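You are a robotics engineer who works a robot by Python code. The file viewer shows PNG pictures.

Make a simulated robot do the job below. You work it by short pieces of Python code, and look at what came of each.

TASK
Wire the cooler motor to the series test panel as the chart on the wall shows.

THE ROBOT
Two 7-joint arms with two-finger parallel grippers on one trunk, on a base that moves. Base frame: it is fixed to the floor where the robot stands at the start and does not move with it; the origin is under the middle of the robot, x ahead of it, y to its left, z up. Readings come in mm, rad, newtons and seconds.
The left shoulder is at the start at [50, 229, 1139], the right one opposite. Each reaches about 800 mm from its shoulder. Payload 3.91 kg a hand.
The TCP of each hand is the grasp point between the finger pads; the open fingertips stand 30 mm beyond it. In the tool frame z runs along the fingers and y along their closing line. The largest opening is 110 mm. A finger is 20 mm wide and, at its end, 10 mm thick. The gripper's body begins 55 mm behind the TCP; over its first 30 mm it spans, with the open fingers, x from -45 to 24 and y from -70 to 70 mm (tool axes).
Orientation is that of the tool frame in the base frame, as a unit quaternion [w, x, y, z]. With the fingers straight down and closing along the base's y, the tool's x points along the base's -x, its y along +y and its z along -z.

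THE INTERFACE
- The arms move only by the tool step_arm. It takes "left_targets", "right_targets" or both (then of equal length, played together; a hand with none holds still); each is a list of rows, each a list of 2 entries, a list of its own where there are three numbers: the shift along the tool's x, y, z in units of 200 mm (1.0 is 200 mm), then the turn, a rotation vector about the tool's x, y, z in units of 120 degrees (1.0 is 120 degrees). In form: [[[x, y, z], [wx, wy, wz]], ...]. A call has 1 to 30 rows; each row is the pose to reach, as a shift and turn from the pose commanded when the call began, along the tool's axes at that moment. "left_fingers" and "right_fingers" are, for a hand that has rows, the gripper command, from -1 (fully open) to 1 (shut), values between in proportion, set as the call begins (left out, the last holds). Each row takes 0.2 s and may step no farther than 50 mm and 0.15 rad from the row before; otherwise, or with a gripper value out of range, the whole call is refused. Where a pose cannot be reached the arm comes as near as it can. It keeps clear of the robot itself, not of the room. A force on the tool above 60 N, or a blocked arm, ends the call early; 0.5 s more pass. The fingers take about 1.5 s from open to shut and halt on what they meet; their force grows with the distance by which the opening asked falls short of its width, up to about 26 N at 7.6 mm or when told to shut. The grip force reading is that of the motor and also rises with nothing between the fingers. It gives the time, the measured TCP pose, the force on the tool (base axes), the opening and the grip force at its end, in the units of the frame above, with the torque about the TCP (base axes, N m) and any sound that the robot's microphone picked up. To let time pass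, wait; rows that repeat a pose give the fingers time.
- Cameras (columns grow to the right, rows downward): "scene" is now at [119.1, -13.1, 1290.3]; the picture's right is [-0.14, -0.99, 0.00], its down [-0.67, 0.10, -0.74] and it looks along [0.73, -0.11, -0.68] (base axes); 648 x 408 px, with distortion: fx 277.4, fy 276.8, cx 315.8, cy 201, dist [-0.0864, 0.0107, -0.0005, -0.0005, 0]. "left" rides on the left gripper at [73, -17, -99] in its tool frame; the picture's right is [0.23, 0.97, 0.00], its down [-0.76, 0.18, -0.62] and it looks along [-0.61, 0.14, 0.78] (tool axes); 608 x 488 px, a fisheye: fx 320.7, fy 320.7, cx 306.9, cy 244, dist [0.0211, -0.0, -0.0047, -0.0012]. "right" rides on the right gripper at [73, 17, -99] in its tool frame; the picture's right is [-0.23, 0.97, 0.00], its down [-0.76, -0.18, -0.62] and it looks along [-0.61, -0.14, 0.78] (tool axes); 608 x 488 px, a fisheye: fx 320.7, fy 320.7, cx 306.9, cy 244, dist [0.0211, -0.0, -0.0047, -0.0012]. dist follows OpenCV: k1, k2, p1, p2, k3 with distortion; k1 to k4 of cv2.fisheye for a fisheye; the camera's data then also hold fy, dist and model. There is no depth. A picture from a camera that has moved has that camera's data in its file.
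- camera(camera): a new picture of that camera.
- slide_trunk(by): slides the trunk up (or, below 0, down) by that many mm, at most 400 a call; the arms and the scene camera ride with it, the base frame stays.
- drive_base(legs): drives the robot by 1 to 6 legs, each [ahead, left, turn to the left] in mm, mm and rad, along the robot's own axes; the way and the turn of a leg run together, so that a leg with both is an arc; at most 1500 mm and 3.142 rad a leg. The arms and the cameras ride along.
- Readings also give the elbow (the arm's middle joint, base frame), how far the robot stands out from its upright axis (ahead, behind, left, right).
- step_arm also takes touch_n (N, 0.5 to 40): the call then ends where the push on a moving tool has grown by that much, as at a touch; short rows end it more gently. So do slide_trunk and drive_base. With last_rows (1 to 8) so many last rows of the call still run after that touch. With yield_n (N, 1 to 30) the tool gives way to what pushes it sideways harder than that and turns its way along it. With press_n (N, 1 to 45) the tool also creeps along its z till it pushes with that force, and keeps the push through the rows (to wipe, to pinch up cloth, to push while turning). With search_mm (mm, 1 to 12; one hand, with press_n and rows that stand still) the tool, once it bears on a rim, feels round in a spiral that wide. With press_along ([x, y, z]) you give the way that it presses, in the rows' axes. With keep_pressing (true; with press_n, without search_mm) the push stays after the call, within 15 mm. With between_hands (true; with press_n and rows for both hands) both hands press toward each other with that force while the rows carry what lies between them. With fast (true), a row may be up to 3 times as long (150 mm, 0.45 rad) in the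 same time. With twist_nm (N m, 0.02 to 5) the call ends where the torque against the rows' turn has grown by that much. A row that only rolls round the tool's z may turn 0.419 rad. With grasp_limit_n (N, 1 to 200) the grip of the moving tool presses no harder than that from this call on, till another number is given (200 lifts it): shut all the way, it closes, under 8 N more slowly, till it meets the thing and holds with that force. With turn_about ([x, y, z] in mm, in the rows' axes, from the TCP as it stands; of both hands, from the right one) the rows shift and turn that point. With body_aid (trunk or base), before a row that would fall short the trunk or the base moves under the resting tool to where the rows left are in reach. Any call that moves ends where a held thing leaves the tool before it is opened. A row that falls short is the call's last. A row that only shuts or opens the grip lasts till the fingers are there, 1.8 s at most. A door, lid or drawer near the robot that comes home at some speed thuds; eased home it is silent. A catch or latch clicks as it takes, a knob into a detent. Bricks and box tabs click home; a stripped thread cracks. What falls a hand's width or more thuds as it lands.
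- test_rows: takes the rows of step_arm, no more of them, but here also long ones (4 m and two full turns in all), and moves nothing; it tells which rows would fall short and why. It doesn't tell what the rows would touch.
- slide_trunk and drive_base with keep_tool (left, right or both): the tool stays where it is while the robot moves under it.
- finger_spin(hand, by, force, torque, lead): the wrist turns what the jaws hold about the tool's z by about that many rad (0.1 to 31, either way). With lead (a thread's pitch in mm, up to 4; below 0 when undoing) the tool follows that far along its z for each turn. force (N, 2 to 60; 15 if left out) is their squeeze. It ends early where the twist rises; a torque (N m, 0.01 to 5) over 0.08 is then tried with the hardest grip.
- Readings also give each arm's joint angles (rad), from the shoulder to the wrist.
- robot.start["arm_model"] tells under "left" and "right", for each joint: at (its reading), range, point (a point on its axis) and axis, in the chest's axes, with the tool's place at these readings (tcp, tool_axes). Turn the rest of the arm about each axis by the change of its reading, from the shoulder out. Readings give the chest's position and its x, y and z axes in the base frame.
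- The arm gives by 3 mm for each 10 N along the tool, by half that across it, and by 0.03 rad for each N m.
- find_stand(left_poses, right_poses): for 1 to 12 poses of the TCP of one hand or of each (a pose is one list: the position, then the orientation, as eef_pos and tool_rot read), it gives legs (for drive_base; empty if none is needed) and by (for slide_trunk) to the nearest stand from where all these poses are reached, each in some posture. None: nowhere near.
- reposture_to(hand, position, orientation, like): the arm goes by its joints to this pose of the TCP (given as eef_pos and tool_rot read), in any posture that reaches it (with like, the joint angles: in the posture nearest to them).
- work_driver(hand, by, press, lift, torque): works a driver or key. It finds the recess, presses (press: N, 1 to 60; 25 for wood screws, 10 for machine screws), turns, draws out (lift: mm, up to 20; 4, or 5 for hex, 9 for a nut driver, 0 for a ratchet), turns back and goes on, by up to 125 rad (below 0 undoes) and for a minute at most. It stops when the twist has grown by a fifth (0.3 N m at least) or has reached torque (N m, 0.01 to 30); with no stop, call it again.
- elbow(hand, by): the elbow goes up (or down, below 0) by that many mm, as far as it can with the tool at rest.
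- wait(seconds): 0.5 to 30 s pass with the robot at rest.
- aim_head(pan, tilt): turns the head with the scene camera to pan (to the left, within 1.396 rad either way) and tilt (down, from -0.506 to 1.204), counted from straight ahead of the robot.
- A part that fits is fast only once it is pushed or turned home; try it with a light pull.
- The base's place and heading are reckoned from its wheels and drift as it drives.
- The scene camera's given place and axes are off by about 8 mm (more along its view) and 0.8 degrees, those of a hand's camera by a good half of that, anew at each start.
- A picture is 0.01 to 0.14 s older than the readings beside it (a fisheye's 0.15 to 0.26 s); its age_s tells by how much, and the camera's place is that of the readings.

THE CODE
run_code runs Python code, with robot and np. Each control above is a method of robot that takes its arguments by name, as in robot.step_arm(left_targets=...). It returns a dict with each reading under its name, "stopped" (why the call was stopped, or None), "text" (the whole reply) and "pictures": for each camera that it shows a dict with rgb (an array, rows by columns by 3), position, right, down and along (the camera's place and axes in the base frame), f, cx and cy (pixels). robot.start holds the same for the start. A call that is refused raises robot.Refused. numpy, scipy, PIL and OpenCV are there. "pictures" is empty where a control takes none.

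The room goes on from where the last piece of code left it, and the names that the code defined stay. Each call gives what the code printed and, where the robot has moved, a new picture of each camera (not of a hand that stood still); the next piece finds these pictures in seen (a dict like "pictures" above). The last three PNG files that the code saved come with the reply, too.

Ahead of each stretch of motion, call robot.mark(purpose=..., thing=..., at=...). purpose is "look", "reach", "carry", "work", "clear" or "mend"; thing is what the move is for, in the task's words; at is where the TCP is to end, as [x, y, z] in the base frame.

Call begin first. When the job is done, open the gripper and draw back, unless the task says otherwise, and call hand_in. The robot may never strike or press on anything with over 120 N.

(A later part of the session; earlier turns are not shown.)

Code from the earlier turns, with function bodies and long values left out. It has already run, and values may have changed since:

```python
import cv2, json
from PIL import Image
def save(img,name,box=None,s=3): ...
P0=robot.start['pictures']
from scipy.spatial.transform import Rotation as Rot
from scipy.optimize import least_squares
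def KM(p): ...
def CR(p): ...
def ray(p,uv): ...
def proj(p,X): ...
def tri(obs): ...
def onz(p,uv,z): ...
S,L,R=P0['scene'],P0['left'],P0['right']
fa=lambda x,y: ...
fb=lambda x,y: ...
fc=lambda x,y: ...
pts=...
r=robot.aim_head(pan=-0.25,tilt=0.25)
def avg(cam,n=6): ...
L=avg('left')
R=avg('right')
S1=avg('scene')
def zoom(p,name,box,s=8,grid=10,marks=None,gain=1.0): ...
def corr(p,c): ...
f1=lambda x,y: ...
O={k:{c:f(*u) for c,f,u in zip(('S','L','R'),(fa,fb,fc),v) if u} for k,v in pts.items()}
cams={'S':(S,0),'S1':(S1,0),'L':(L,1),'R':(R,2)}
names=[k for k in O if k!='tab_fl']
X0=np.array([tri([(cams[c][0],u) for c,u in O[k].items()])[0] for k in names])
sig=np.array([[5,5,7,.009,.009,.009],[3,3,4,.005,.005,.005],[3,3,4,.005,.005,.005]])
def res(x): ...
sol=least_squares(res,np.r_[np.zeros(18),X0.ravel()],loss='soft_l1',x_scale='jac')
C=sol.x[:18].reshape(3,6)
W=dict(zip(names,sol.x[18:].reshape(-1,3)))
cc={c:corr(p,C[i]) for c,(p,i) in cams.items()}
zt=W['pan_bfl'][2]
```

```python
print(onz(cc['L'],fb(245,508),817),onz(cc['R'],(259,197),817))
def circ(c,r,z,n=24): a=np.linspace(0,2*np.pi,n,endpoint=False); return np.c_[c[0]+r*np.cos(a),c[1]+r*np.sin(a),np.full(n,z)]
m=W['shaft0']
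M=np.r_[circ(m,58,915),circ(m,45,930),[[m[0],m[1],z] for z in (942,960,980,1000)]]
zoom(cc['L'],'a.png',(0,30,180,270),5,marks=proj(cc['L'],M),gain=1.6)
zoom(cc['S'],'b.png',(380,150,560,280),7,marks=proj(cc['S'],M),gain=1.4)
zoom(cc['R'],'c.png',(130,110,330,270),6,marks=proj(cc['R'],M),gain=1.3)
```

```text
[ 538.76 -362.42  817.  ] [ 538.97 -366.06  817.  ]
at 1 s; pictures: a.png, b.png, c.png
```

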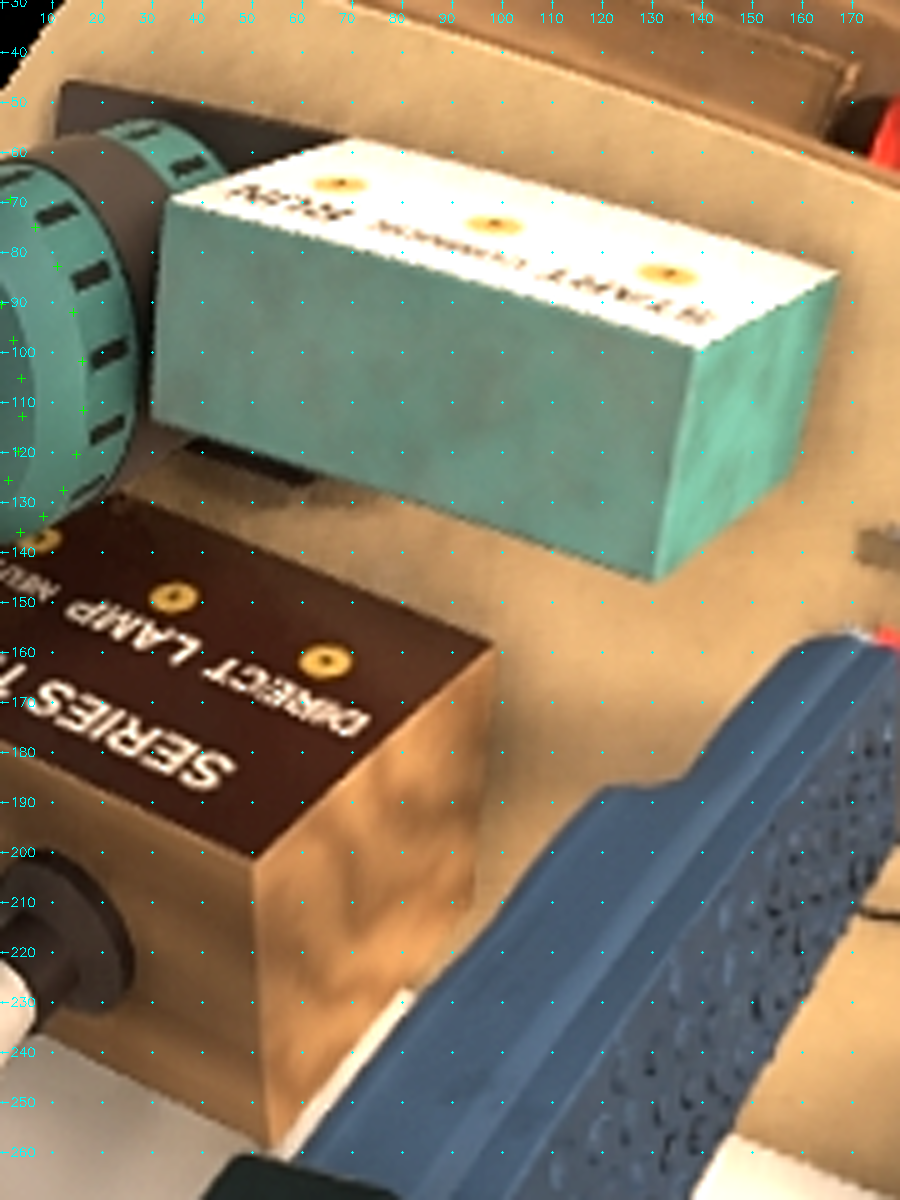

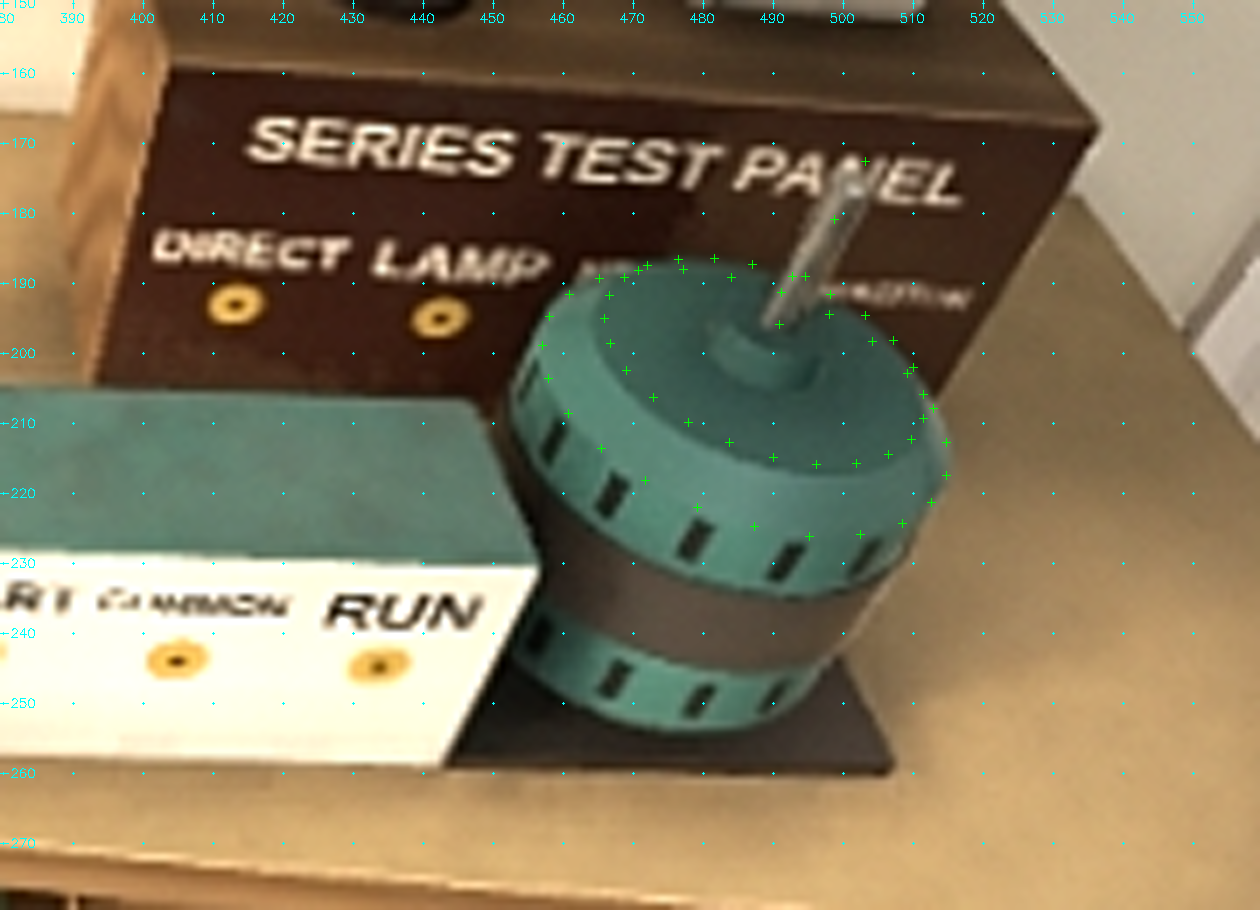

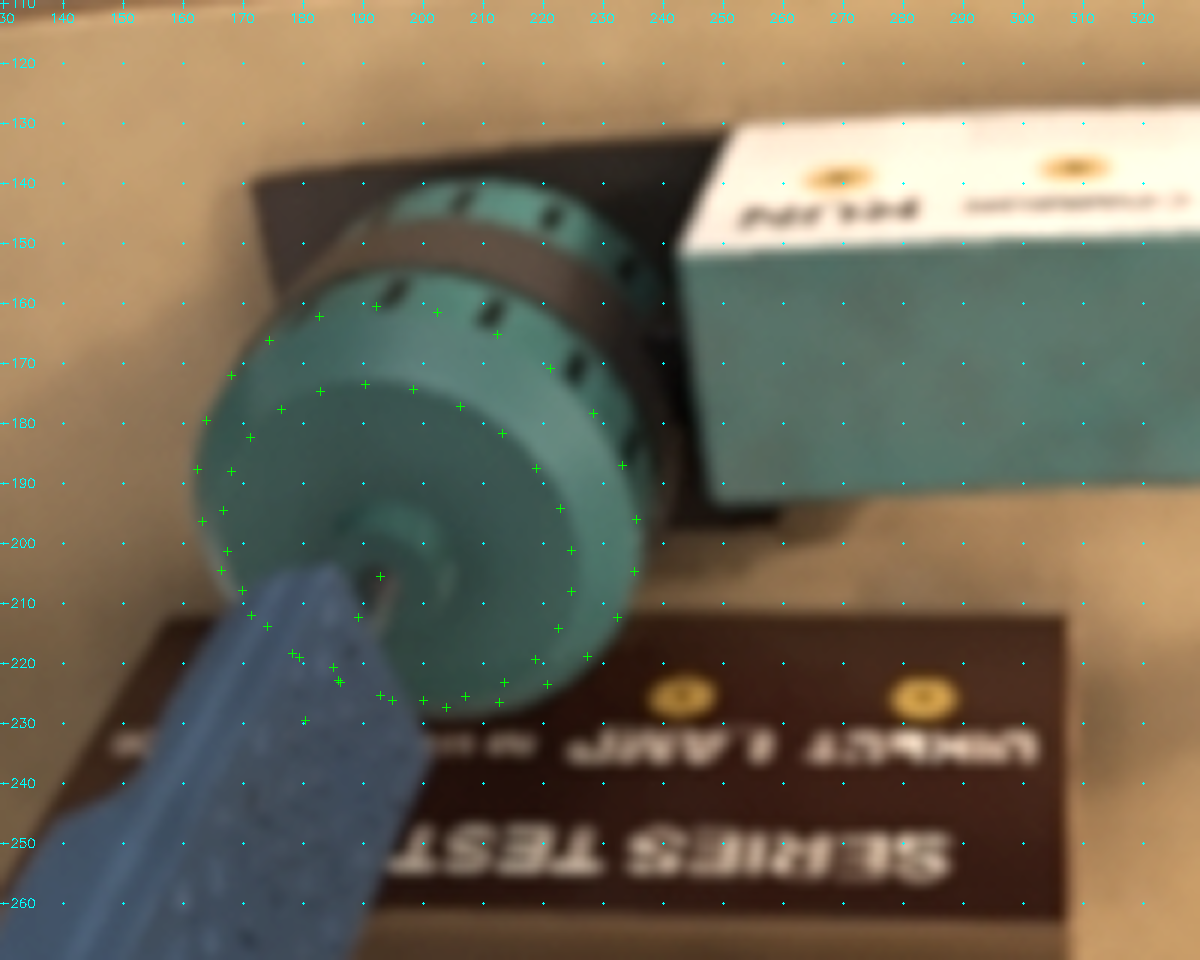

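```python
zp=817
print('red1 L',[onz(cc['L'],u,zp) for u in [(176.5,135.3),(184.3,138.5),(199.5,146.5),(203.7,149.5)]])
print('yel2 L',[onz(cc['L'],u,zp) for u in [(212,273.5),(217.5,272),(229,267.5),(232,266.3)]])
print('yel1 L',[onz(cc['L'],u,zp) for u in [(201.5,261),(206.5,259.3),(217.5,254.3),(221,253)]])
zoom(cc['R'],'a.png',(340,150,470,290),9,gain=1.3)
b0=tri([(cc['S'],(435.5,144.5)),(cc['R'],(257.5,294)),(cc['S1'],f1(1013,738))]);print('bulb base',b0, onz(cc['S'],(435.5,144.5),960),onz(cc['R'],(257.5,294),960))
b=onz(cc['R'],(257.5,294),960)
M=np.r_[circ(b,30,1050),[[b[0],b[1],z] for z in range(960,1101,20)]]
def pose(r,h):
    q=r[h+'_tool_rot']; return np.array(r[h+'_eef_pos'],float),Rot.from_quat([q[1],q[2],q[3],q[0]]).as_matrix()
import itertools
def boxpts(xs,ys,zs): return np.array(list(itertools.product(xs,ys,zs)),float)
ims=[]
for h,sg,box in (('left',-1,(90,50,270,330)),('right',1,(370,0,570,280))):
    p,Rm=pose(robot.start,h)
    G=np.r_[boxpts([24],[-55,55],[-55,-85]),boxpts([-10,10],[-55,-65,55,65],[30]),[[73,17*sg,-99],[73+.61*18,sg*(17+.14*18),-99-.78*18],[73+.61*36,sg*(17+.14*36),-99-.78*36],[0,0,-190],[0,0,-135]]]
    zoom(cc['S1'],'b.png' if sg<0 else 'c.png',box,5,marks=proj(cc['S1'],np.r_[G@Rm.T+p,M]),gain=1.6)
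```

```text
red1 L [array([ 531.05, -135.09,  817.  ]), array([ 534.46, -121.92,  817.  ]), array([543.86, -96.3 , 817.  ]), array([547.75, -89.14, 817.  ])]
yel2 L [array([809.43, -60.66, 817.  ]), array([802.27, -49.51, 817.  ]), array([784.02, -27.11, 817.  ]), array([779.33, -21.43, 817.  ])]
yel1 L [array([780.5 , -83.03, 817.  ]), array([773.46, -72.99, 817.  ]), array([755.21, -51.74, 817.  ]), array([750.29, -45.14, 817.  ])]
bulb base (array([ 638.18, -385.47,  958.94]), [[-0.1, -0.1], [-0.5, -0.5], [-0.3, -0.2]]) [ 636.03 -384.38  960.  ] [ 638.51 -384.51  960.  ]
at 1 s; pictures: a.png, b.png, c.png
```

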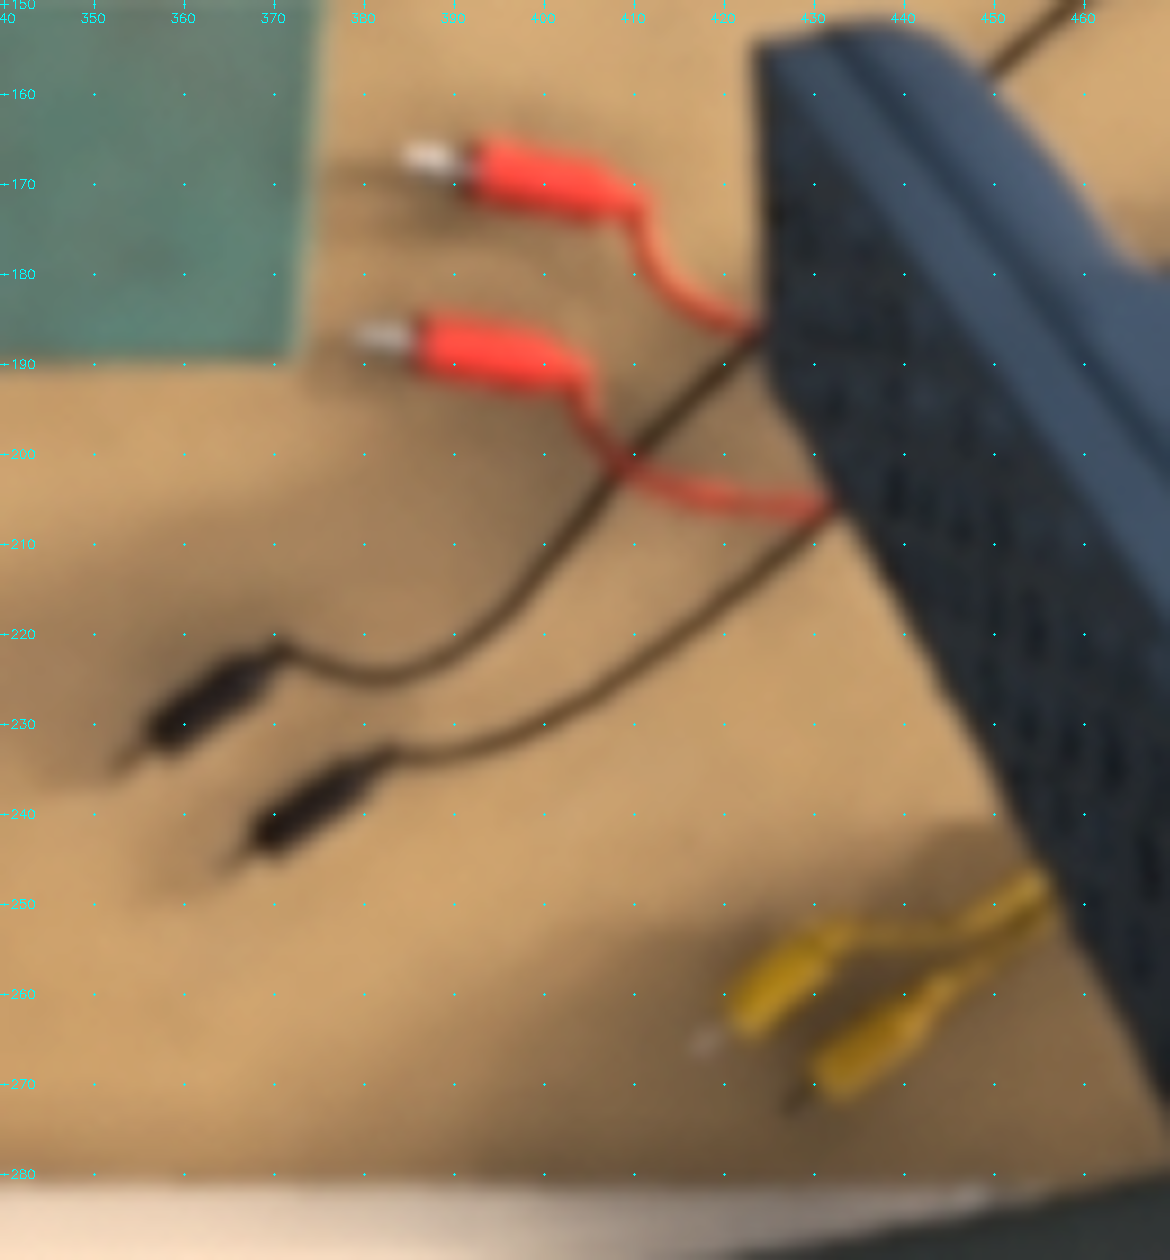

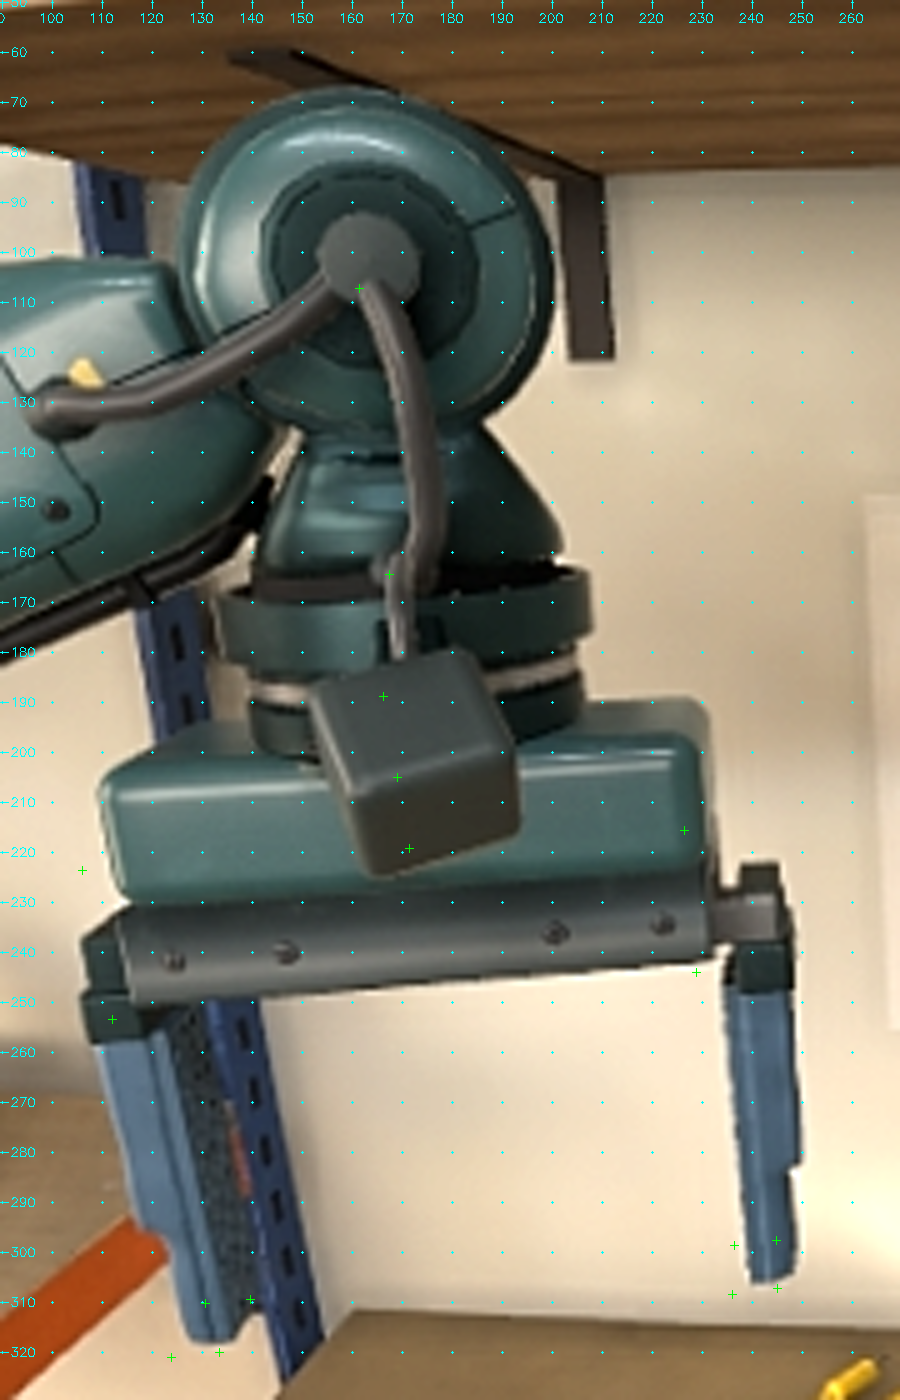

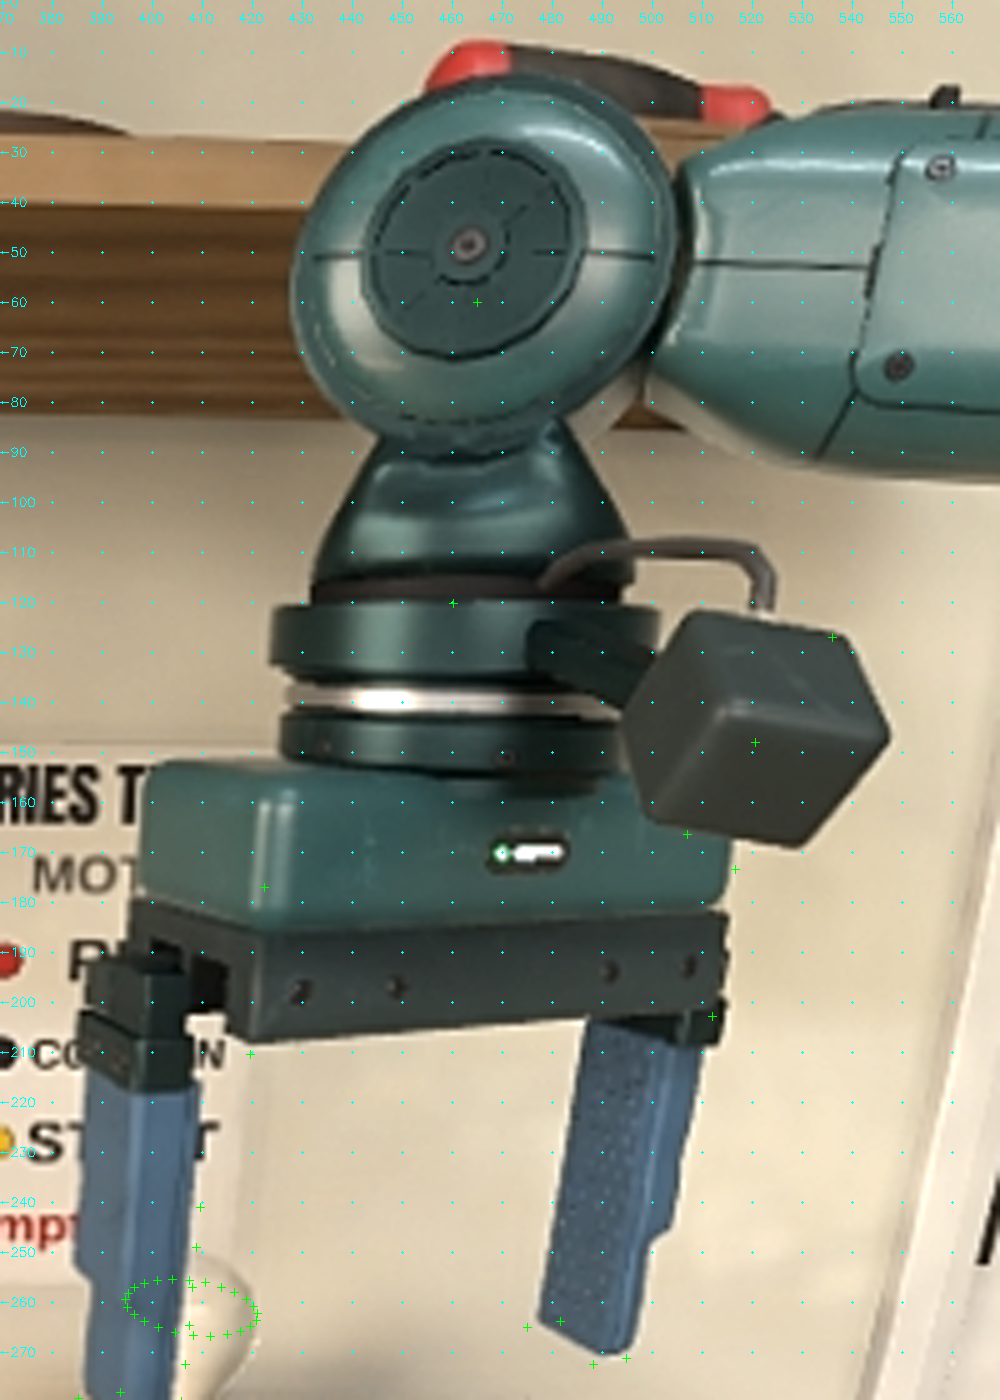

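```python
def hd(a): a=np.radians(a); return np.array([np.cos(a),np.sin(a),0.])
def onplane(p,uv,n,d0):
    o,d=ray(p,uv);return o+d*(d0-n@o)/(n@d)
sb=onplane(cc['S1'],(320,83),hd(-14.9),835);print('shelf back',sb); sf=onz(cc['S1'],(320,40),sb[2]);print('front',sf,sf@hd(-14.9))
PL={}
for k,(a,b) in {'red1':((384,166.5),(411,172)),'red2':((379,186.3),(404.5,190.5)),'blk1':((352,235.5),(371,221.5)),'blk2':((363.5,247.5),(383,233.3))}.items():
    A,B=onz(cc['R'],a,zp),onz(cc['R'],b,zp);print(k,A,B,np.linalg.norm(A-B),np.degrees(np.arctan2(*(A-B)[[1,0]])))
    PL[k]=(W[k],np.degrees(np.arctan2(*(A-B)[[1,0]])))
PL['yel1']=(W['yel1'],-51.5);PL['yel2']=(W['yel2'],-52)
AM=robot.start['arm_model']
def rv(a,t):
    a=a/np.linalg.norm(a);K=np.array([[0,-a[2],a[1]],[a[2],0,-a[0]],[-a[1],a[0],0]]);return np.eye(3)+np.sin(t)*K+(1-np.cos(t))*K@K
def fk(h,q):
    m=AM[h];Rr=np.eye(3);t=np.zeros(3);P=[];A=[]
    for i in range(7):
        p=np.array(m['point'][i]);a=np.array(m['axis'][i]);P.append(Rr@p+t);A.append(Rr@a)
        Q=rv(a,q[i]-m['at'][i]);t=t+Rr@(p-Q@p);Rr=Rr@Q
    return Rr@np.array(m['tcp'])+t,Rr@np.array(m['tool_axes']).T,np.array(P),np.array(A)
def ik(h,p,Rm,q0,it=60):
    q=np.array(q0,float);rg=np.array(AM[h]['range']);mid=rg.mean(1);hw=(rg[:,1]-rg[:,0])/2
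    for k in range(it):
        t,Rt,P,A=fk(h,q);e=np.r_[(p-t)/300,Rot.from_matrix(Rm@Rt.T).as_rotvec()]
        J=np.r_[np.cross(A,t-P).T/300,A.T];Ji=J.T@np.linalg.inv(J@J.T+1e-3*np.eye(6))
        g=-((q-mid)/hw)**5*0.15*(k<it-6)
        dq=Ji@e+(np.eye(7)-Ji@J)@g;dq*=min(1,0.3/(np.abs(dq).max()+1e-9));q=np.clip(q+dq,rg[:,0]+.02,rg[:,1]-.02)
    t,Rt,P,A=fk(h,q)
    return q,np.linalg.norm(p-t),np.degrees(Rot.from_matrix(Rm@Rt.T).magnitude()),P
def ori(head,tilt,roll=0,camfwd=True):
    f=hd(head);up=np.array([0,0,1.]);t=np.radians(tilt)
    z=np.sin(t)*f-np.cos(t)*up;x=np.cos(t)*f+np.sin(t)*up
    if not camfwd:x=-x
    return rv(f,np.radians(roll))@np.c_[x,np.cross(z,x),z]
def surf(xs,ys,zs,st=6):
    g=[np.linspace(a,b,max(2,int((b-a)/st)+1)) for a,b in (xs,ys,zs)];P=boxpts(*g)
    m=np.zeros(len(P),bool)
    for i,(a,b) in enumerate((xs,ys,zs)): m|=np.isclose(P[:,i],a)|np.isclose(P[:,i],b)
    return P[m]
def hand_pts(h,op):
    sg=-1 if h=='left' else 1;o=op/2;d={}
    d['fing']=np.concatenate([surf((-10,10),(o,o+10),(5,30),4),surf((-10,10),(-o-10,-o),(5,30),4),surf((-13,13),(o,o+15),(-55,5)),surf((-13,13),(-o-15,-o),(-55,5))])
    d['body']=surf((-45,24),(-56,56),(-106,-55))
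    d['wrist']=np.concatenate([circ((0,0),38,z) for z in range(-225,-105,10)])
    Rc=np.array([[-.23*sg,.97,0],[-.76,-.18*sg,-.62],[-.61,-.14*sg,.78]])
    d['cam']=np.r_[surf((-15,15),(-15,15),(-30,0))@Rc+[73,17*sg,-99],surf((30,75),(min(0,17*sg)-5,max(0,17*sg)+5),(-132,-110))]
    return d
def sd_box(P,c,head,half):
    f=hd(head);l=hd(head+90);Q=np.abs(np.c_[(P-c)@f,(P-c)@l,P[:,2]-c[2]])-half
    return np.linalg.norm(np.maximum(Q,0),axis=1)+np.minimum(Q.max(1),0)
def sd_cyl(P,c,r,z0,z1):
    Q=np.c_[np.hypot(P[:,0]-c[0],P[:,1]-c[1])-r,np.abs(P[:,2]-(z0+z1)/2)-(z1-z0)/2]
    return np.linalg.norm(np.maximum(Q,0),axis=1)+np.minimum(Q.max(1),0)
ENV={'zt':810,'ph':-13.9,'LAMP':W['LAMP'].copy(),'mh':-11.3,'motor':np.array([462,-425,0.])}
def env_sd(P,E):
    zt=E['zt'];f,l=hd(E['ph']),hd(E['ph']+90);Lp=E['LAMP']*[1,1,0];Z=lambda z:np.array([0,0,zt+z]);m=E['motor']*[1,1,0];mf,ml=hd(E['mh']),hd(E['mh']+90)
    return {'panel':sd_box(P,Lp+62*f-36*l+Z(72),E['ph'],[62,152,72]),'bulb':np.minimum(np.linalg.norm(P-(Lp+65*f+31*l+Z(230)),axis=1)-31,sd_cyl(P,Lp+65*f+31*l,28,zt+144,zt+220)),
     'cap':sd_box(P,Lp+65*f-120*l+Z(162),E['ph'],[20,45,19]),'motor':np.minimum(sd_cyl(P,m,60,zt,zt+108),sd_cyl(P,m,50,zt,zt+120)),'shaft':np.minimum(sd_cyl(P,m,5,zt,zt+188),sd_cyl(P,m,14,zt,zt+132)),
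     'box':sd_box(P,m-25*mf+167.5*ml+Z(45),E['mh'],[34,93,45]),'table':P[:,2]-zt}
def clear(h,p,Rm,op,E,n=3,skip=()):
    out=[]
    for k,G in hand_pts(h,op).items():
        for e,d in env_sd(G@Rm.T+p,E).items():
            if (k,e) not in skip: out.append((round(float(d.min()),1),k,e))
    return sorted(out)[:n]
print([( (W[k]-ENV['motor'])@hd(-11.3),(W[k]-ENV['motor'])@hd(78.7)) for k in ('box_tfl','box_tbr','START','COMMON','RUN','plate_fr')])
E2=dict(ENV,motor=ENV['motor']-42*hd(-13.9)+6*hd(76.1),mh=-16)
for nm,dv,rolls in (('LAMP',0,(0,-15,-25,-35)),('NEUTRAL',-72,(0,15,25,35,45)),('CAP',-144,(0,15))):
  for tilt in (10,15,20,25):
    for roll in rolls:
        Rm=ori(-13.9,tilt,roll);s=W['LAMP']+dv*hd(76.1);o=[]
        for back in (17,36):
            G=s-back*hd(-13.9);o+=clear('left',G-Rm@[0,0,23],Rm,13,E2,skip=[('fing','panel')])
        print(nm,tilt,roll,sorted(o)[:3])
```

```text
shelf back [ 806.68 -215.63 1460.81]
front [ 497.56 -133.89 1460.81] 515.2526348740014
red1 [ 528.59 -137.44  817.  ] [548.49 -89.93 817.  ] 51.51415048877477 -112.72716131829792
red2 [ 565.94 -150.69  817.  ] [ 584.14 -104.49  817.  ] 49.64886407466901 -111.50404291729107
blk1 [ 664.55 -215.17  817.  ] [ 639.42 -174.17  817.  ] 48.0941455799624 -58.48949242409194
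blk2 [ 700.39 -196.47  817.  ] [ 673.18 -153.53  817.  ] 50.83063802610204 -57.639962244865124
[(np.float64(-59.779006200449146), np.float64(259.59932321155804)), (np.float64(8.480398138060922), np.float64(74.34801278525548)), (np.float64(-59.831181873716446), np.float64(226.26827803457638)), (np.float64(-59.85116591087584), np.float64(166.82121519133426)), (np.float64(-60.08874097782919), np.float64(107.83919850764217)), (np.float64(-61.088002907463846), np.float64(-67.50337788164079))]
LAMP 10 0 [(-20.7, 'cam', 'bulb'), (-3.5, 'cam', 'bulb'), (-3.2, 'body', 'motor')]
LAMP 10 -15 [(-13.5, 'cam', 'bulb'), (-1.4, 'cam', 'bulb'), (4.2, 'body', 'motor')]
LAMP 10 -25 [(2.7, 'cam', 'panel'), (2.7, 'cam', 'panel'), (2.9, 'cam', 'bulb')]
LAMP 10 -35 [(-13.4, 'cam', 'panel'), (-13.4, 'cam', 'panel'), (6.9, 'body', 'panel')]
LAMP 15 0 [(-8.8, 'cam', 'bulb'), (-8.5, 'body', 'motor'), (3.5, 'body', 'motor')]
LAMP 15 -15 [(-4.0, 'cam', 'bulb'), (-1.3, 'body', 'motor'), (8.4, 'body', 'motor')]
LAMP 15 -25 [(3.4, 'body', 'motor'), (7.0, 'cam', 'panel'), (7.0, 'cam', 'panel')]
LAMP 15 -35 [(-9.5, 'cam', 'panel'), (-9.5, 'cam', 'panel'), (9.9, 'body', 'motor')]
LAMP 20 0 [(-14.3, 'body', 'motor'), (-2.3, 'body', 'motor'), (5.0, 'cam', 'bulb')]
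LAMP 20 -15 [(-6.6, 'body', 'motor'), (2.0, 'body', 'motor'), (7.4, 'cam', 'bulb')]
LAMP 20 -25 [(-2.4, 'body', 'motor'), (6.2, 'body', 'motor'), (10.4, 'cam', 'panel')]
LAMP 20 -35 [(-6.4, 'cam', 'panel'), (-2.7, 'cam', 'panel'), (2.8, 'body', 'motor')]
LAMP 25 0 [(-20.5, 'body', 'motor'), (-8.5, 'body', 'motor'), (0.6, 'body', 'shaft')]
LAMP 25 -15 [(-12.6, 'body', 'motor'), (-3.8, 'body', 'motor'), (6.1, 'body', 'shaft')]
LAMP 25 -25 [(-7.6, 'body', 'motor'), (-0.7, 'body', 'motor'), (4.1, 'body', 'box')]
LAMP 25 -35 [(-4.1, 'cam', 'panel'), (-2.9, 'body', 'motor'), (-2.2, 'body', 'box')]
NEUTRAL 10 0 [(-3.2, 'body', 'motor'), (6.9, 'body', 'panel'), (7.1, 'cam', 'cap')]
NEUTRAL 10 15 [(-4.9, 'cam', 'cap'), (0.9, 'body', 'motor'), (6.9, 'body', 'panel')]
NEUTRAL 10 25 [(-7.7, 'cam', 'cap'), (4.4, 'body', 'motor'), (4.8, 'cam', 'cap')]
NEUTRAL 10 35 [(-12.5, 'cam', 'cap'), (0.1, 'cam', 'cap'), (6.9, 'body', 'panel')]
NEUTRAL 10 45 [(-9.2, 'cam', 'cap'), (-3.3, 'cam', 'panel'), (-3.3, 'cam', 'panel')]
NEUTRAL 15 0 [(-8.5, 'body', 'motor'), (3.5, 'body', 'motor'), (10.3, 'cam', 'cap')]
NEUTRAL 15 15 [(-4.2, 'body', 'motor'), (4.1, 'cam', 'cap'), (6.9, 'body', 'motor')]
NEUTRAL 15 25 [(-1.3, 'body', 'motor'), (1.7, 'cam', 'cap'), (9.9, 'body', 'motor')]
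NEUTRAL 15 35 [(-2.6, 'cam', 'cap'), (1.8, 'body', 'motor'), (13.5, 'body', 'motor')]
NEUTRAL 15 45 [(-0.3, 'cam', 'cap'), (0.5, 'cam', 'panel'), (0.5, 'cam', 'panel')]
NEUTRAL 20 0 [(-14.3, 'body', 'motor'), (-2.3, 'body', 'motor'), (6.1, 'fing', 'motor')]
NEUTRAL 20 15 [(-9.8, 'body', 'motor'), (0.4, 'body', 'motor'), (10.4, 'body', 'shaft')]
NEUTRAL 20 25 [(-6.6, 'body', 'motor'), (2.7, 'body', 'motor'), (14.7, 'cam', 'cap')]
NEUTRAL 20 35 [(-3.3, 'body', 'motor'), (5.9, 'body', 'motor'), (10.8, 'cam', 'cap')]
NEUTRAL 20 45 [(0.4, 'body', 'motor'), (3.6, 'cam', 'panel'), (3.6, 'cam', 'panel')]
NEUTRAL 25 0 [(-20.5, 'body', 'motor'), (-8.5, 'body', 'motor'), (-0.1, 'fing', 'motor')]
NEUTRAL 25 15 [(-15.8, 'body', 'motor'), (-5.4, 'body', 'motor'), (1.5, 'body', 'shaft')]
NEUTRAL 25 25 [(-12.2, 'body', 'motor'), (-2.8, 'body', 'motor'), (7.3, 'body', 'shaft')]
NEUTRAL 25 35 [(-8.4, 'body', 'motor'), (-0.0, 'body', 'motor'), (14.6, 'fing', 'motor')]
NEUTRAL 25 45 [(-5.2, 'body', 'motor'), (2.8, 'body', 'motor'), (5.9, 'cam', 'panel')]
CAP 10 0 [(-4.9, 'cam', 'cap'), (6.9, 'body', 'panel'), (9.1, 'body', 'motor')]
CAP 10 15 [(-2.2, 'cam', 'cap'), (6.9, 'body', 'panel'), (10.2, 'cam', 'cap')]
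CAP 15 0 [(3.5, 'body', 'motor'), (5.6, 'cam', 'cap'), (12.7, 'body', 'motor')]
CAP 15 15 [(6.4, 'cam', 'cap'), (14.0, 'body', 'panel'), (20.6, 'body', 'motor')]
CAP 20 0 [(-2.3, 'body', 'motor'), (7.4, 'body', 'motor'), (18.2, 'cam', 'cap')]
CAP 20 15 [(13.8, 'body', 'motor'), (19.0, 'cam', 'cap'), (21.1, 'body', 'panel')]
CAP 25 0 [(-7.7, 'body', 'motor'), (2.6, 'body', 'motor'), (28.2, 'body', 'panel')]
CAP 25 15 [(7.1, 'body', 'motor'), (16.3, 'body', 'motor'), (28.2, 'body', 'panel')]
at 1 s; pictures: none, as the robot has not moved
```

```python
fp,lp=hd(-13.9),hd(76.1)
E3=dict(E2,LAMP=W['LAMP']+38*fp)
for nm,dv,rolls in (('LAMP',0,(0,-15)),('NEUTRAL',-72,(0,-10)),('CAP',-144,(0,-10))):
  for tilt in (18,22,26):
    for roll in rolls:
        Rm=ori(-13.9,tilt,roll);s=E3['LAMP']+dv*lp;o=[]
        for back in (17,36):
            G=s-back*fp;o+=clear('left',G-Rm@[0,0,23],Rm,13,E3,skip=[('fing','panel')])
        print(nm,tilt,roll,sorted(o)[:3])
T=[]
for k,(c,hh) in PL.items(): Rm=ori(hh,22);T.append((k,c-Rm@[0,0,23],Rm))
for k in ('START','RUN'): Rm=ori(-11.3,22);T.append((k,W[k]-60*hd(-11.3)-Rm@[0,0,23],Rm))
for k,dv in (('LAMP',0),('CAP',-144)):
    Rm=ori(-13.9,22);T.append((k,E3['LAMP']+dv*lp-17*fp-Rm@[0,0,23],Rm))
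T.append(('CAPup',T[-1][1]+[0,0,90]-20*fp,Rm))
def tochest(p,Rm,st):
    Rb=rv(np.array([0,0,1.]),np.radians(st[2]));return Rb.T@(p-[st[0],st[1],st[3]]),Rb.T@Rm
q0=np.array(AM['left']['at']);q0[6]=0.3
rg=np.array(AM['left']['range'])
for u0,v0,hh,z in [(100,-250,-15,1100),(100,-300,-15,1100),(100,-200,-25,1100),(80,-150,-35,1100),(80,-100,-40,1100),(60,-200,-30,1100),(60,-200,-30,1139),(100,0,-45,1100)]:
    b=u0*hd(-14.9)+v0*hd(75.1);st=(b[0],b[1],hh,z);o=[]
    for k,p,Rm in T:
        q,e,a,P=ik('left',*tochest(p,Rm,st),q0)
        o.append(f"{k}:{e:.0f}/{np.linalg.norm(P[5]-P[1]):.0f}/{np.minimum(q-rg[:,0],rg[:,1]-q).min():.2f}")
    print(u0,v0,hh,z,' '.join(o))
```

```text
LAMP 18 0 [(-0.6, 'cam', 'bulb'), (12.5, 'body', 'motor'), (17.8, 'cam', 'bulb')]
LAMP 18 -15 [(2.6, 'cam', 'bulb'), (17.6, 'body', 'motor'), (18.3, 'body', 'panel')]
LAMP 22 0 [(6.6, 'body', 'motor'), (10.4, 'cam', 'bulb'), (24.0, 'body', 'panel')]
LAMP 22 -15 [(11.4, 'body', 'motor'), (12.4, 'cam', 'bulb'), (24.0, 'body', 'panel')]
LAMP 26 0 [(1.7, 'body', 'motor'), (17.4, 'body', 'motor'), (20.8, 'cam', 'bulb')]
LAMP 26 -15 [(5.9, 'body', 'motor'), (23.0, 'body', 'motor'), (23.1, 'cam', 'bulb')]
NEUTRAL 18 0 [(12.6, 'body', 'motor'), (15.6, 'cam', 'cap'), (18.3, 'body', 'panel')]
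NEUTRAL 18 -10 [(11.1, 'body', 'motor'), (18.3, 'body', 'panel'), (19.7, 'cam', 'bulb')]
NEUTRAL 22 0 [(6.6, 'body', 'motor'), (24.0, 'body', 'panel'), (24.2, 'body', 'motor')]
NEUTRAL 22 -10 [(4.9, 'body', 'motor'), (22.5, 'body', 'motor'), (24.0, 'body', 'panel')]
NEUTRAL 26 0 [(1.7, 'body', 'motor'), (17.5, 'body', 'motor'), (28.2, 'wrist', 'shaft')]
NEUTRAL 26 -10 [(-0.4, 'body', 'motor'), (15.6, 'body', 'motor'), (20.7, 'wrist', 'shaft')]
CAP 18 0 [(13.1, 'cam', 'cap'), (18.3, 'body', 'panel'), (24.3, 'body', 'motor')]
CAP 18 -10 [(11.8, 'cam', 'cap'), (15.8, 'body', 'motor'), (18.3, 'body', 'panel')]
CAP 22 0 [(19.2, 'body', 'motor'), (23.2, 'cam', 'cap'), (24.0, 'body', 'panel')]
CAP 22 -10 [(9.9, 'body', 'motor'), (22.2, 'cam', 'cap'), (24.0, 'body', 'panel')]
CAP 26 0 [(14.0, 'body', 'motor'), (28.5, 'body', 'motor'), (29.6, 'body', 'panel')]
CAP 26 -10 [(3.7, 'body', 'motor'), (18.6, 'body', 'motor'), (29.6, 'body', 'panel')]
100 -250 -15 1100 red1:0/441/0.68 red2:0/474/0.67 blk1:0/480/0.90 blk2:0/511/0.89 yel1:0/585/0.69 yel2:8/611/0.02 START:32/232/0.02 RUN:0/269/0.15 LAMP:0/495/0.61 CAP:0/576/0.11 CAPup:0/561/0.16
100 -300 -15 1100 red1:0/458/0.65 red2:0/490/0.63 blk1:0/489/0.89 blk2:0/521/0.88 yel1:0/604/0.41 yel2:26/611/0.02 START:44/232/0.02 RUN:0/240/0.05 LAMP:0/475/0.73 CAP:0/546/0.31 CAPup:0/530/0.34
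100 -200 -25 1100 red1:0/394/0.64 red2:0/428/0.75 blk1:0/439/0.84 blk2:0/468/0.92 yel1:0/536/0.90 yel2:0/566/0.87 START:54/232/0.02 RUN:0/271/0.16 LAMP:0/480/0.69 CAP:0/572/0.21 CAPup:0/559/0.24
80 -150 -35 1100 red1:0/372/0.55 red2:0/406/0.69 blk1:0/423/0.77 blk2:0/450/0.89 yel1:0/511/0.96 yel2:0/541/0.93 START:46/232/0.02 RUN:0/287/0.22 LAMP:0/485/0.66 CAP:0/584/0.27 CAPup:0/571/0.31
80 -100 -40 1100 red1:0/351/0.46 red2:0/386/0.61 blk1:0/409/0.71 blk2:0/433/0.82 yel1:0/486/0.99 yel2:0/514/0.97 START:26/232/0.02 RUN:0/314/0.32 LAMP:0/496/0.64 CAP:0/602/0.17 CAPup:0/590/0.23
60 -200 -30 1100 red1:0/416/0.74 red2:0/450/0.74 blk1:0/460/0.93 blk2:0/489/0.93 yel1:0/559/0.89 yel2:0/589/0.64 START:38/232/0.02 RUN:0/278/0.18 LAMP:0/494/0.70 CAP:0/582/0.29 CAPup:0/568/0.33
60 -200 -30 1139 red1:0/426/0.78 red2:0/459/0.82 blk1:0/469/0.99 blk2:0/498/1.00 yel1:0/566/0.87 yel2:0/596/0.54 START:24/232/0.02 RUN:0/286/0.22 LAMP:0/499/0.74 CAP:0/586/0.27 CAPup:0/566/0.34
100 0 -45 1100 red1:0/321/0.35 red2:0/356/0.48 blk1:0/395/0.65 blk2:0/413/0.72 yel1:0/441/0.85 yel2:0/465/0.97 START:0/269/0.15 RUN:0/384/0.48 LAMP:0/534/0.59 CAP:80/611/0.02 CAPup:87/611/0.02
at 1 s; pictures: none, as the robot has not moved
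```

```python
from scipy.spatial.transform import Slerp
from scipy.ndimage import gaussian_filter1d
ST={'r':r}
def cur(h): return pose(ST['r'],h)
def fcmd(op): return float(np.clip(1-2*op/110,-1,1))
def plan(h,wps,step=40,astep=0.13,blend=12,start=None,ease=True):
    p0,R0=start or cur(h);ps=[p0]+[np.array(w[0],float) for w in wps];Rs=[R0]
    for w in wps: Rs.append(w[1] if w[1] is not None else Rs[-1])
    RR=Rot.from_matrix(np.array(Rs))
    d=[max(np.linalg.norm(ps[i+1]-ps[i]),(RR[i].inv()*RR[i+1]).magnitude()*step/astep,1e-3) for i in range(len(wps))]
    s=np.r_[0,np.cumsum(d)];N=600;u=np.linspace(0,s[-1],N)
    P=np.stack([np.interp(u,s,np.array(ps)[:,i]) for i in range(3)],1)
    if len(wps)>1 and blend:
        Pp=np.r_[2*P[0]-P[:0:-1],P,2*P[-1]-P[-2::-1]];P=gaussian_filter1d(Pp,blend/s[-1]*N,axis=0)[N-1:2*N-1]
    n=int(np.ceil(s[-1]/step+(1.6 if ease else 0)));w=np.ones(n)
    if ease and n>=4: w[0]=w[-1]=.4;w[1]=w[-2]=.8
    t=np.clip(np.cumsum(w)/w.sum()*s[-1],0,s[-1]);sl=Slerp(s,RR)
    return [(np.array([np.interp(x,u,P[:,i]) for i in range(3)]),sl(x).as_matrix()) for x in t]
def rows(h,path):
    p0,R0=cur(h)
    return [[(R0.T@(p-p0)/200).tolist(),(Rot.from_matrix(R0.T@Rm).as_rotvec()/np.radians(120)).tolist()] for p,Rm in path]
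def brief(r,h):
    extra=[l for l in r['text'].split('\n') if not l.startswith(('left_','right_','t:','trunk','robot x','stands','chest','head pan'))]
    print('t',r['t'],'pos',r[h+'_eef_pos'],'F',r[h+'_force'],'T',r[h+'_torque'],'op',r[h+'_opening'],r[h+'_gripper_force'],'q',r[h+'_joint angles'],'elbow',r[h+'_elbow'],'chest',r['chest position'],'stop',r['stopped'],extra)
def run(h,path,op=None,**kw):
    a={h+'_targets':rows(h,path)}
    if op is not None:a[h+'_fingers']=fcmd(op)
    r=robot.step_arm(**a,**kw);ST['r']=r;brief(r,h)
    p,Rm=cur(h);print('  err',p-path[-1][0],np.degrees(Rot.from_matrix(Rm@path[-1][1].T).as_rotvec()));return r
def test(h,path): print(robot.test_rows(**{h+'_targets':rows(h,path)})['text'])
def pclear(h,path,op,E,skip=()):
    o=[]
    for i,(p,Rm) in enumerate(path): o+=[x+(i,) for x in clear(h,p,Rm,op,E,5,skip)]
    s=set();out=[]
    for x in sorted(o):
        if x[1:3] not in s:s.add(x[1:3]);out.append(x)
    print(len(path),'rows; clear',out[:5])
Rg=ori(-13.9,5,camfwd=False)
pg=ENV['motor']+69*fp+[0,0,927]
print(clear('right',pg,Rg,70,ENV,6))
path=plan('right',[(pg+[0,0,105],Rg)]);pclear('right',path,70,ENV);test('right',path)
robot.mark(purpose="look",thing="cooler motor and test panel",at=cur('right')[0].tolist())
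ST['r']=robot.aim_head(pan=-0.1,tilt=0.75)
robot.mark(purpose="reach",thing="cooler motor",at=pg.tolist())
r=run('right',path,70)
```

```text
[(7.1, 'fing', 'motor'), (13.4, 'fing', 'panel'), (22.9, 'cam', 'shaft'), (29.4, 'body', 'bulb'), (30.6, 'body', 'panel'), (31.7, 'body', 'cap')]
10 rows; clear [(40.8, 'fing', 'shaft', 7), (45.6, 'body', 'bulb', 9), (51.0, 'fing', 'panel', 9), (53.9, 'fing', 'bulb', 9), (60.4, 'fing', 'cap', 9)]
every row is in reach
t 5.1 pos [528.6, -442.0, 1030.8] F [0.0, 0.4, 0.2] T [0.03, 0.05, 0.02] op 69.9 0.0 q [-0.827, 2.286, 0.571, 1.269, 2.105, -1.295, 0.37] elbow [216.1, -456.0, 1271.0] chest [-0.0, 0.3, 1138.8] stop None ["right joints allow a turn about the tool's z of: [2.793, -3.316]"]
  err [-0.38 -0.42 -1.2 ] [ 0.07  0.26 -0.12]
at 5 s; pictures: scene, right
```

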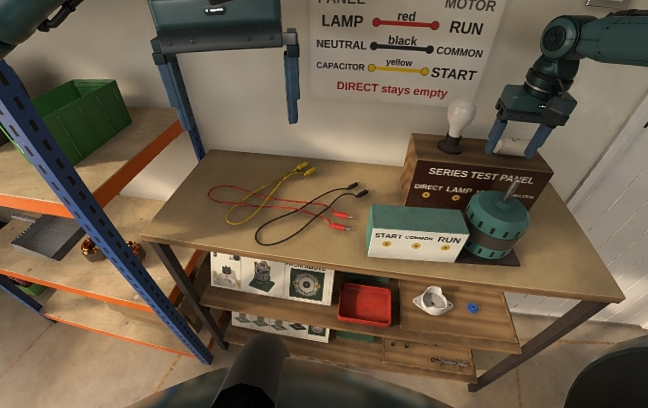

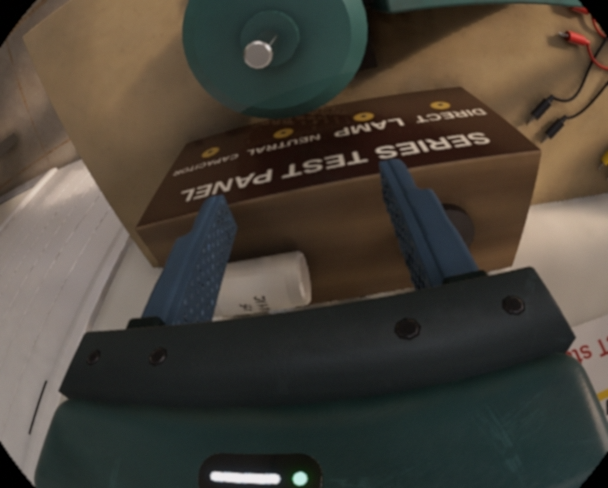

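```python
R2=avg('right',3);S2=avg('scene',3)
c2=corr(R2,C[2]);m=ENV['motor']
M=np.r_[[W[k] for k in ('DIRECT','LAMP','pan_tfl','pan_tfr','pan_bfl','shaft0')],[W['LAMP']-72*lp,W['LAMP']-144*lp,m+[0,0,997]],circ(m,59,915)]
zoom(c2,'a.png',(120,0,350,240),6,marks=proj(c2,M),gain=1.6)
zoom(c2,'b.png',(350,0,608,200),6,marks=proj(c2,M),gain=1.6)
p,Rm=cur('right');G=boxpts([-10,10],[-35,-45,35,45],[30])@Rm.T+p
zoom(S2,'c.png',(400,60,600,270),6,marks=proj(corr(S2,C[0]),np.r_[M,G]),gain=1.4)
```

```text
at 5 s; pictures: a.png, b.png, c.png
```

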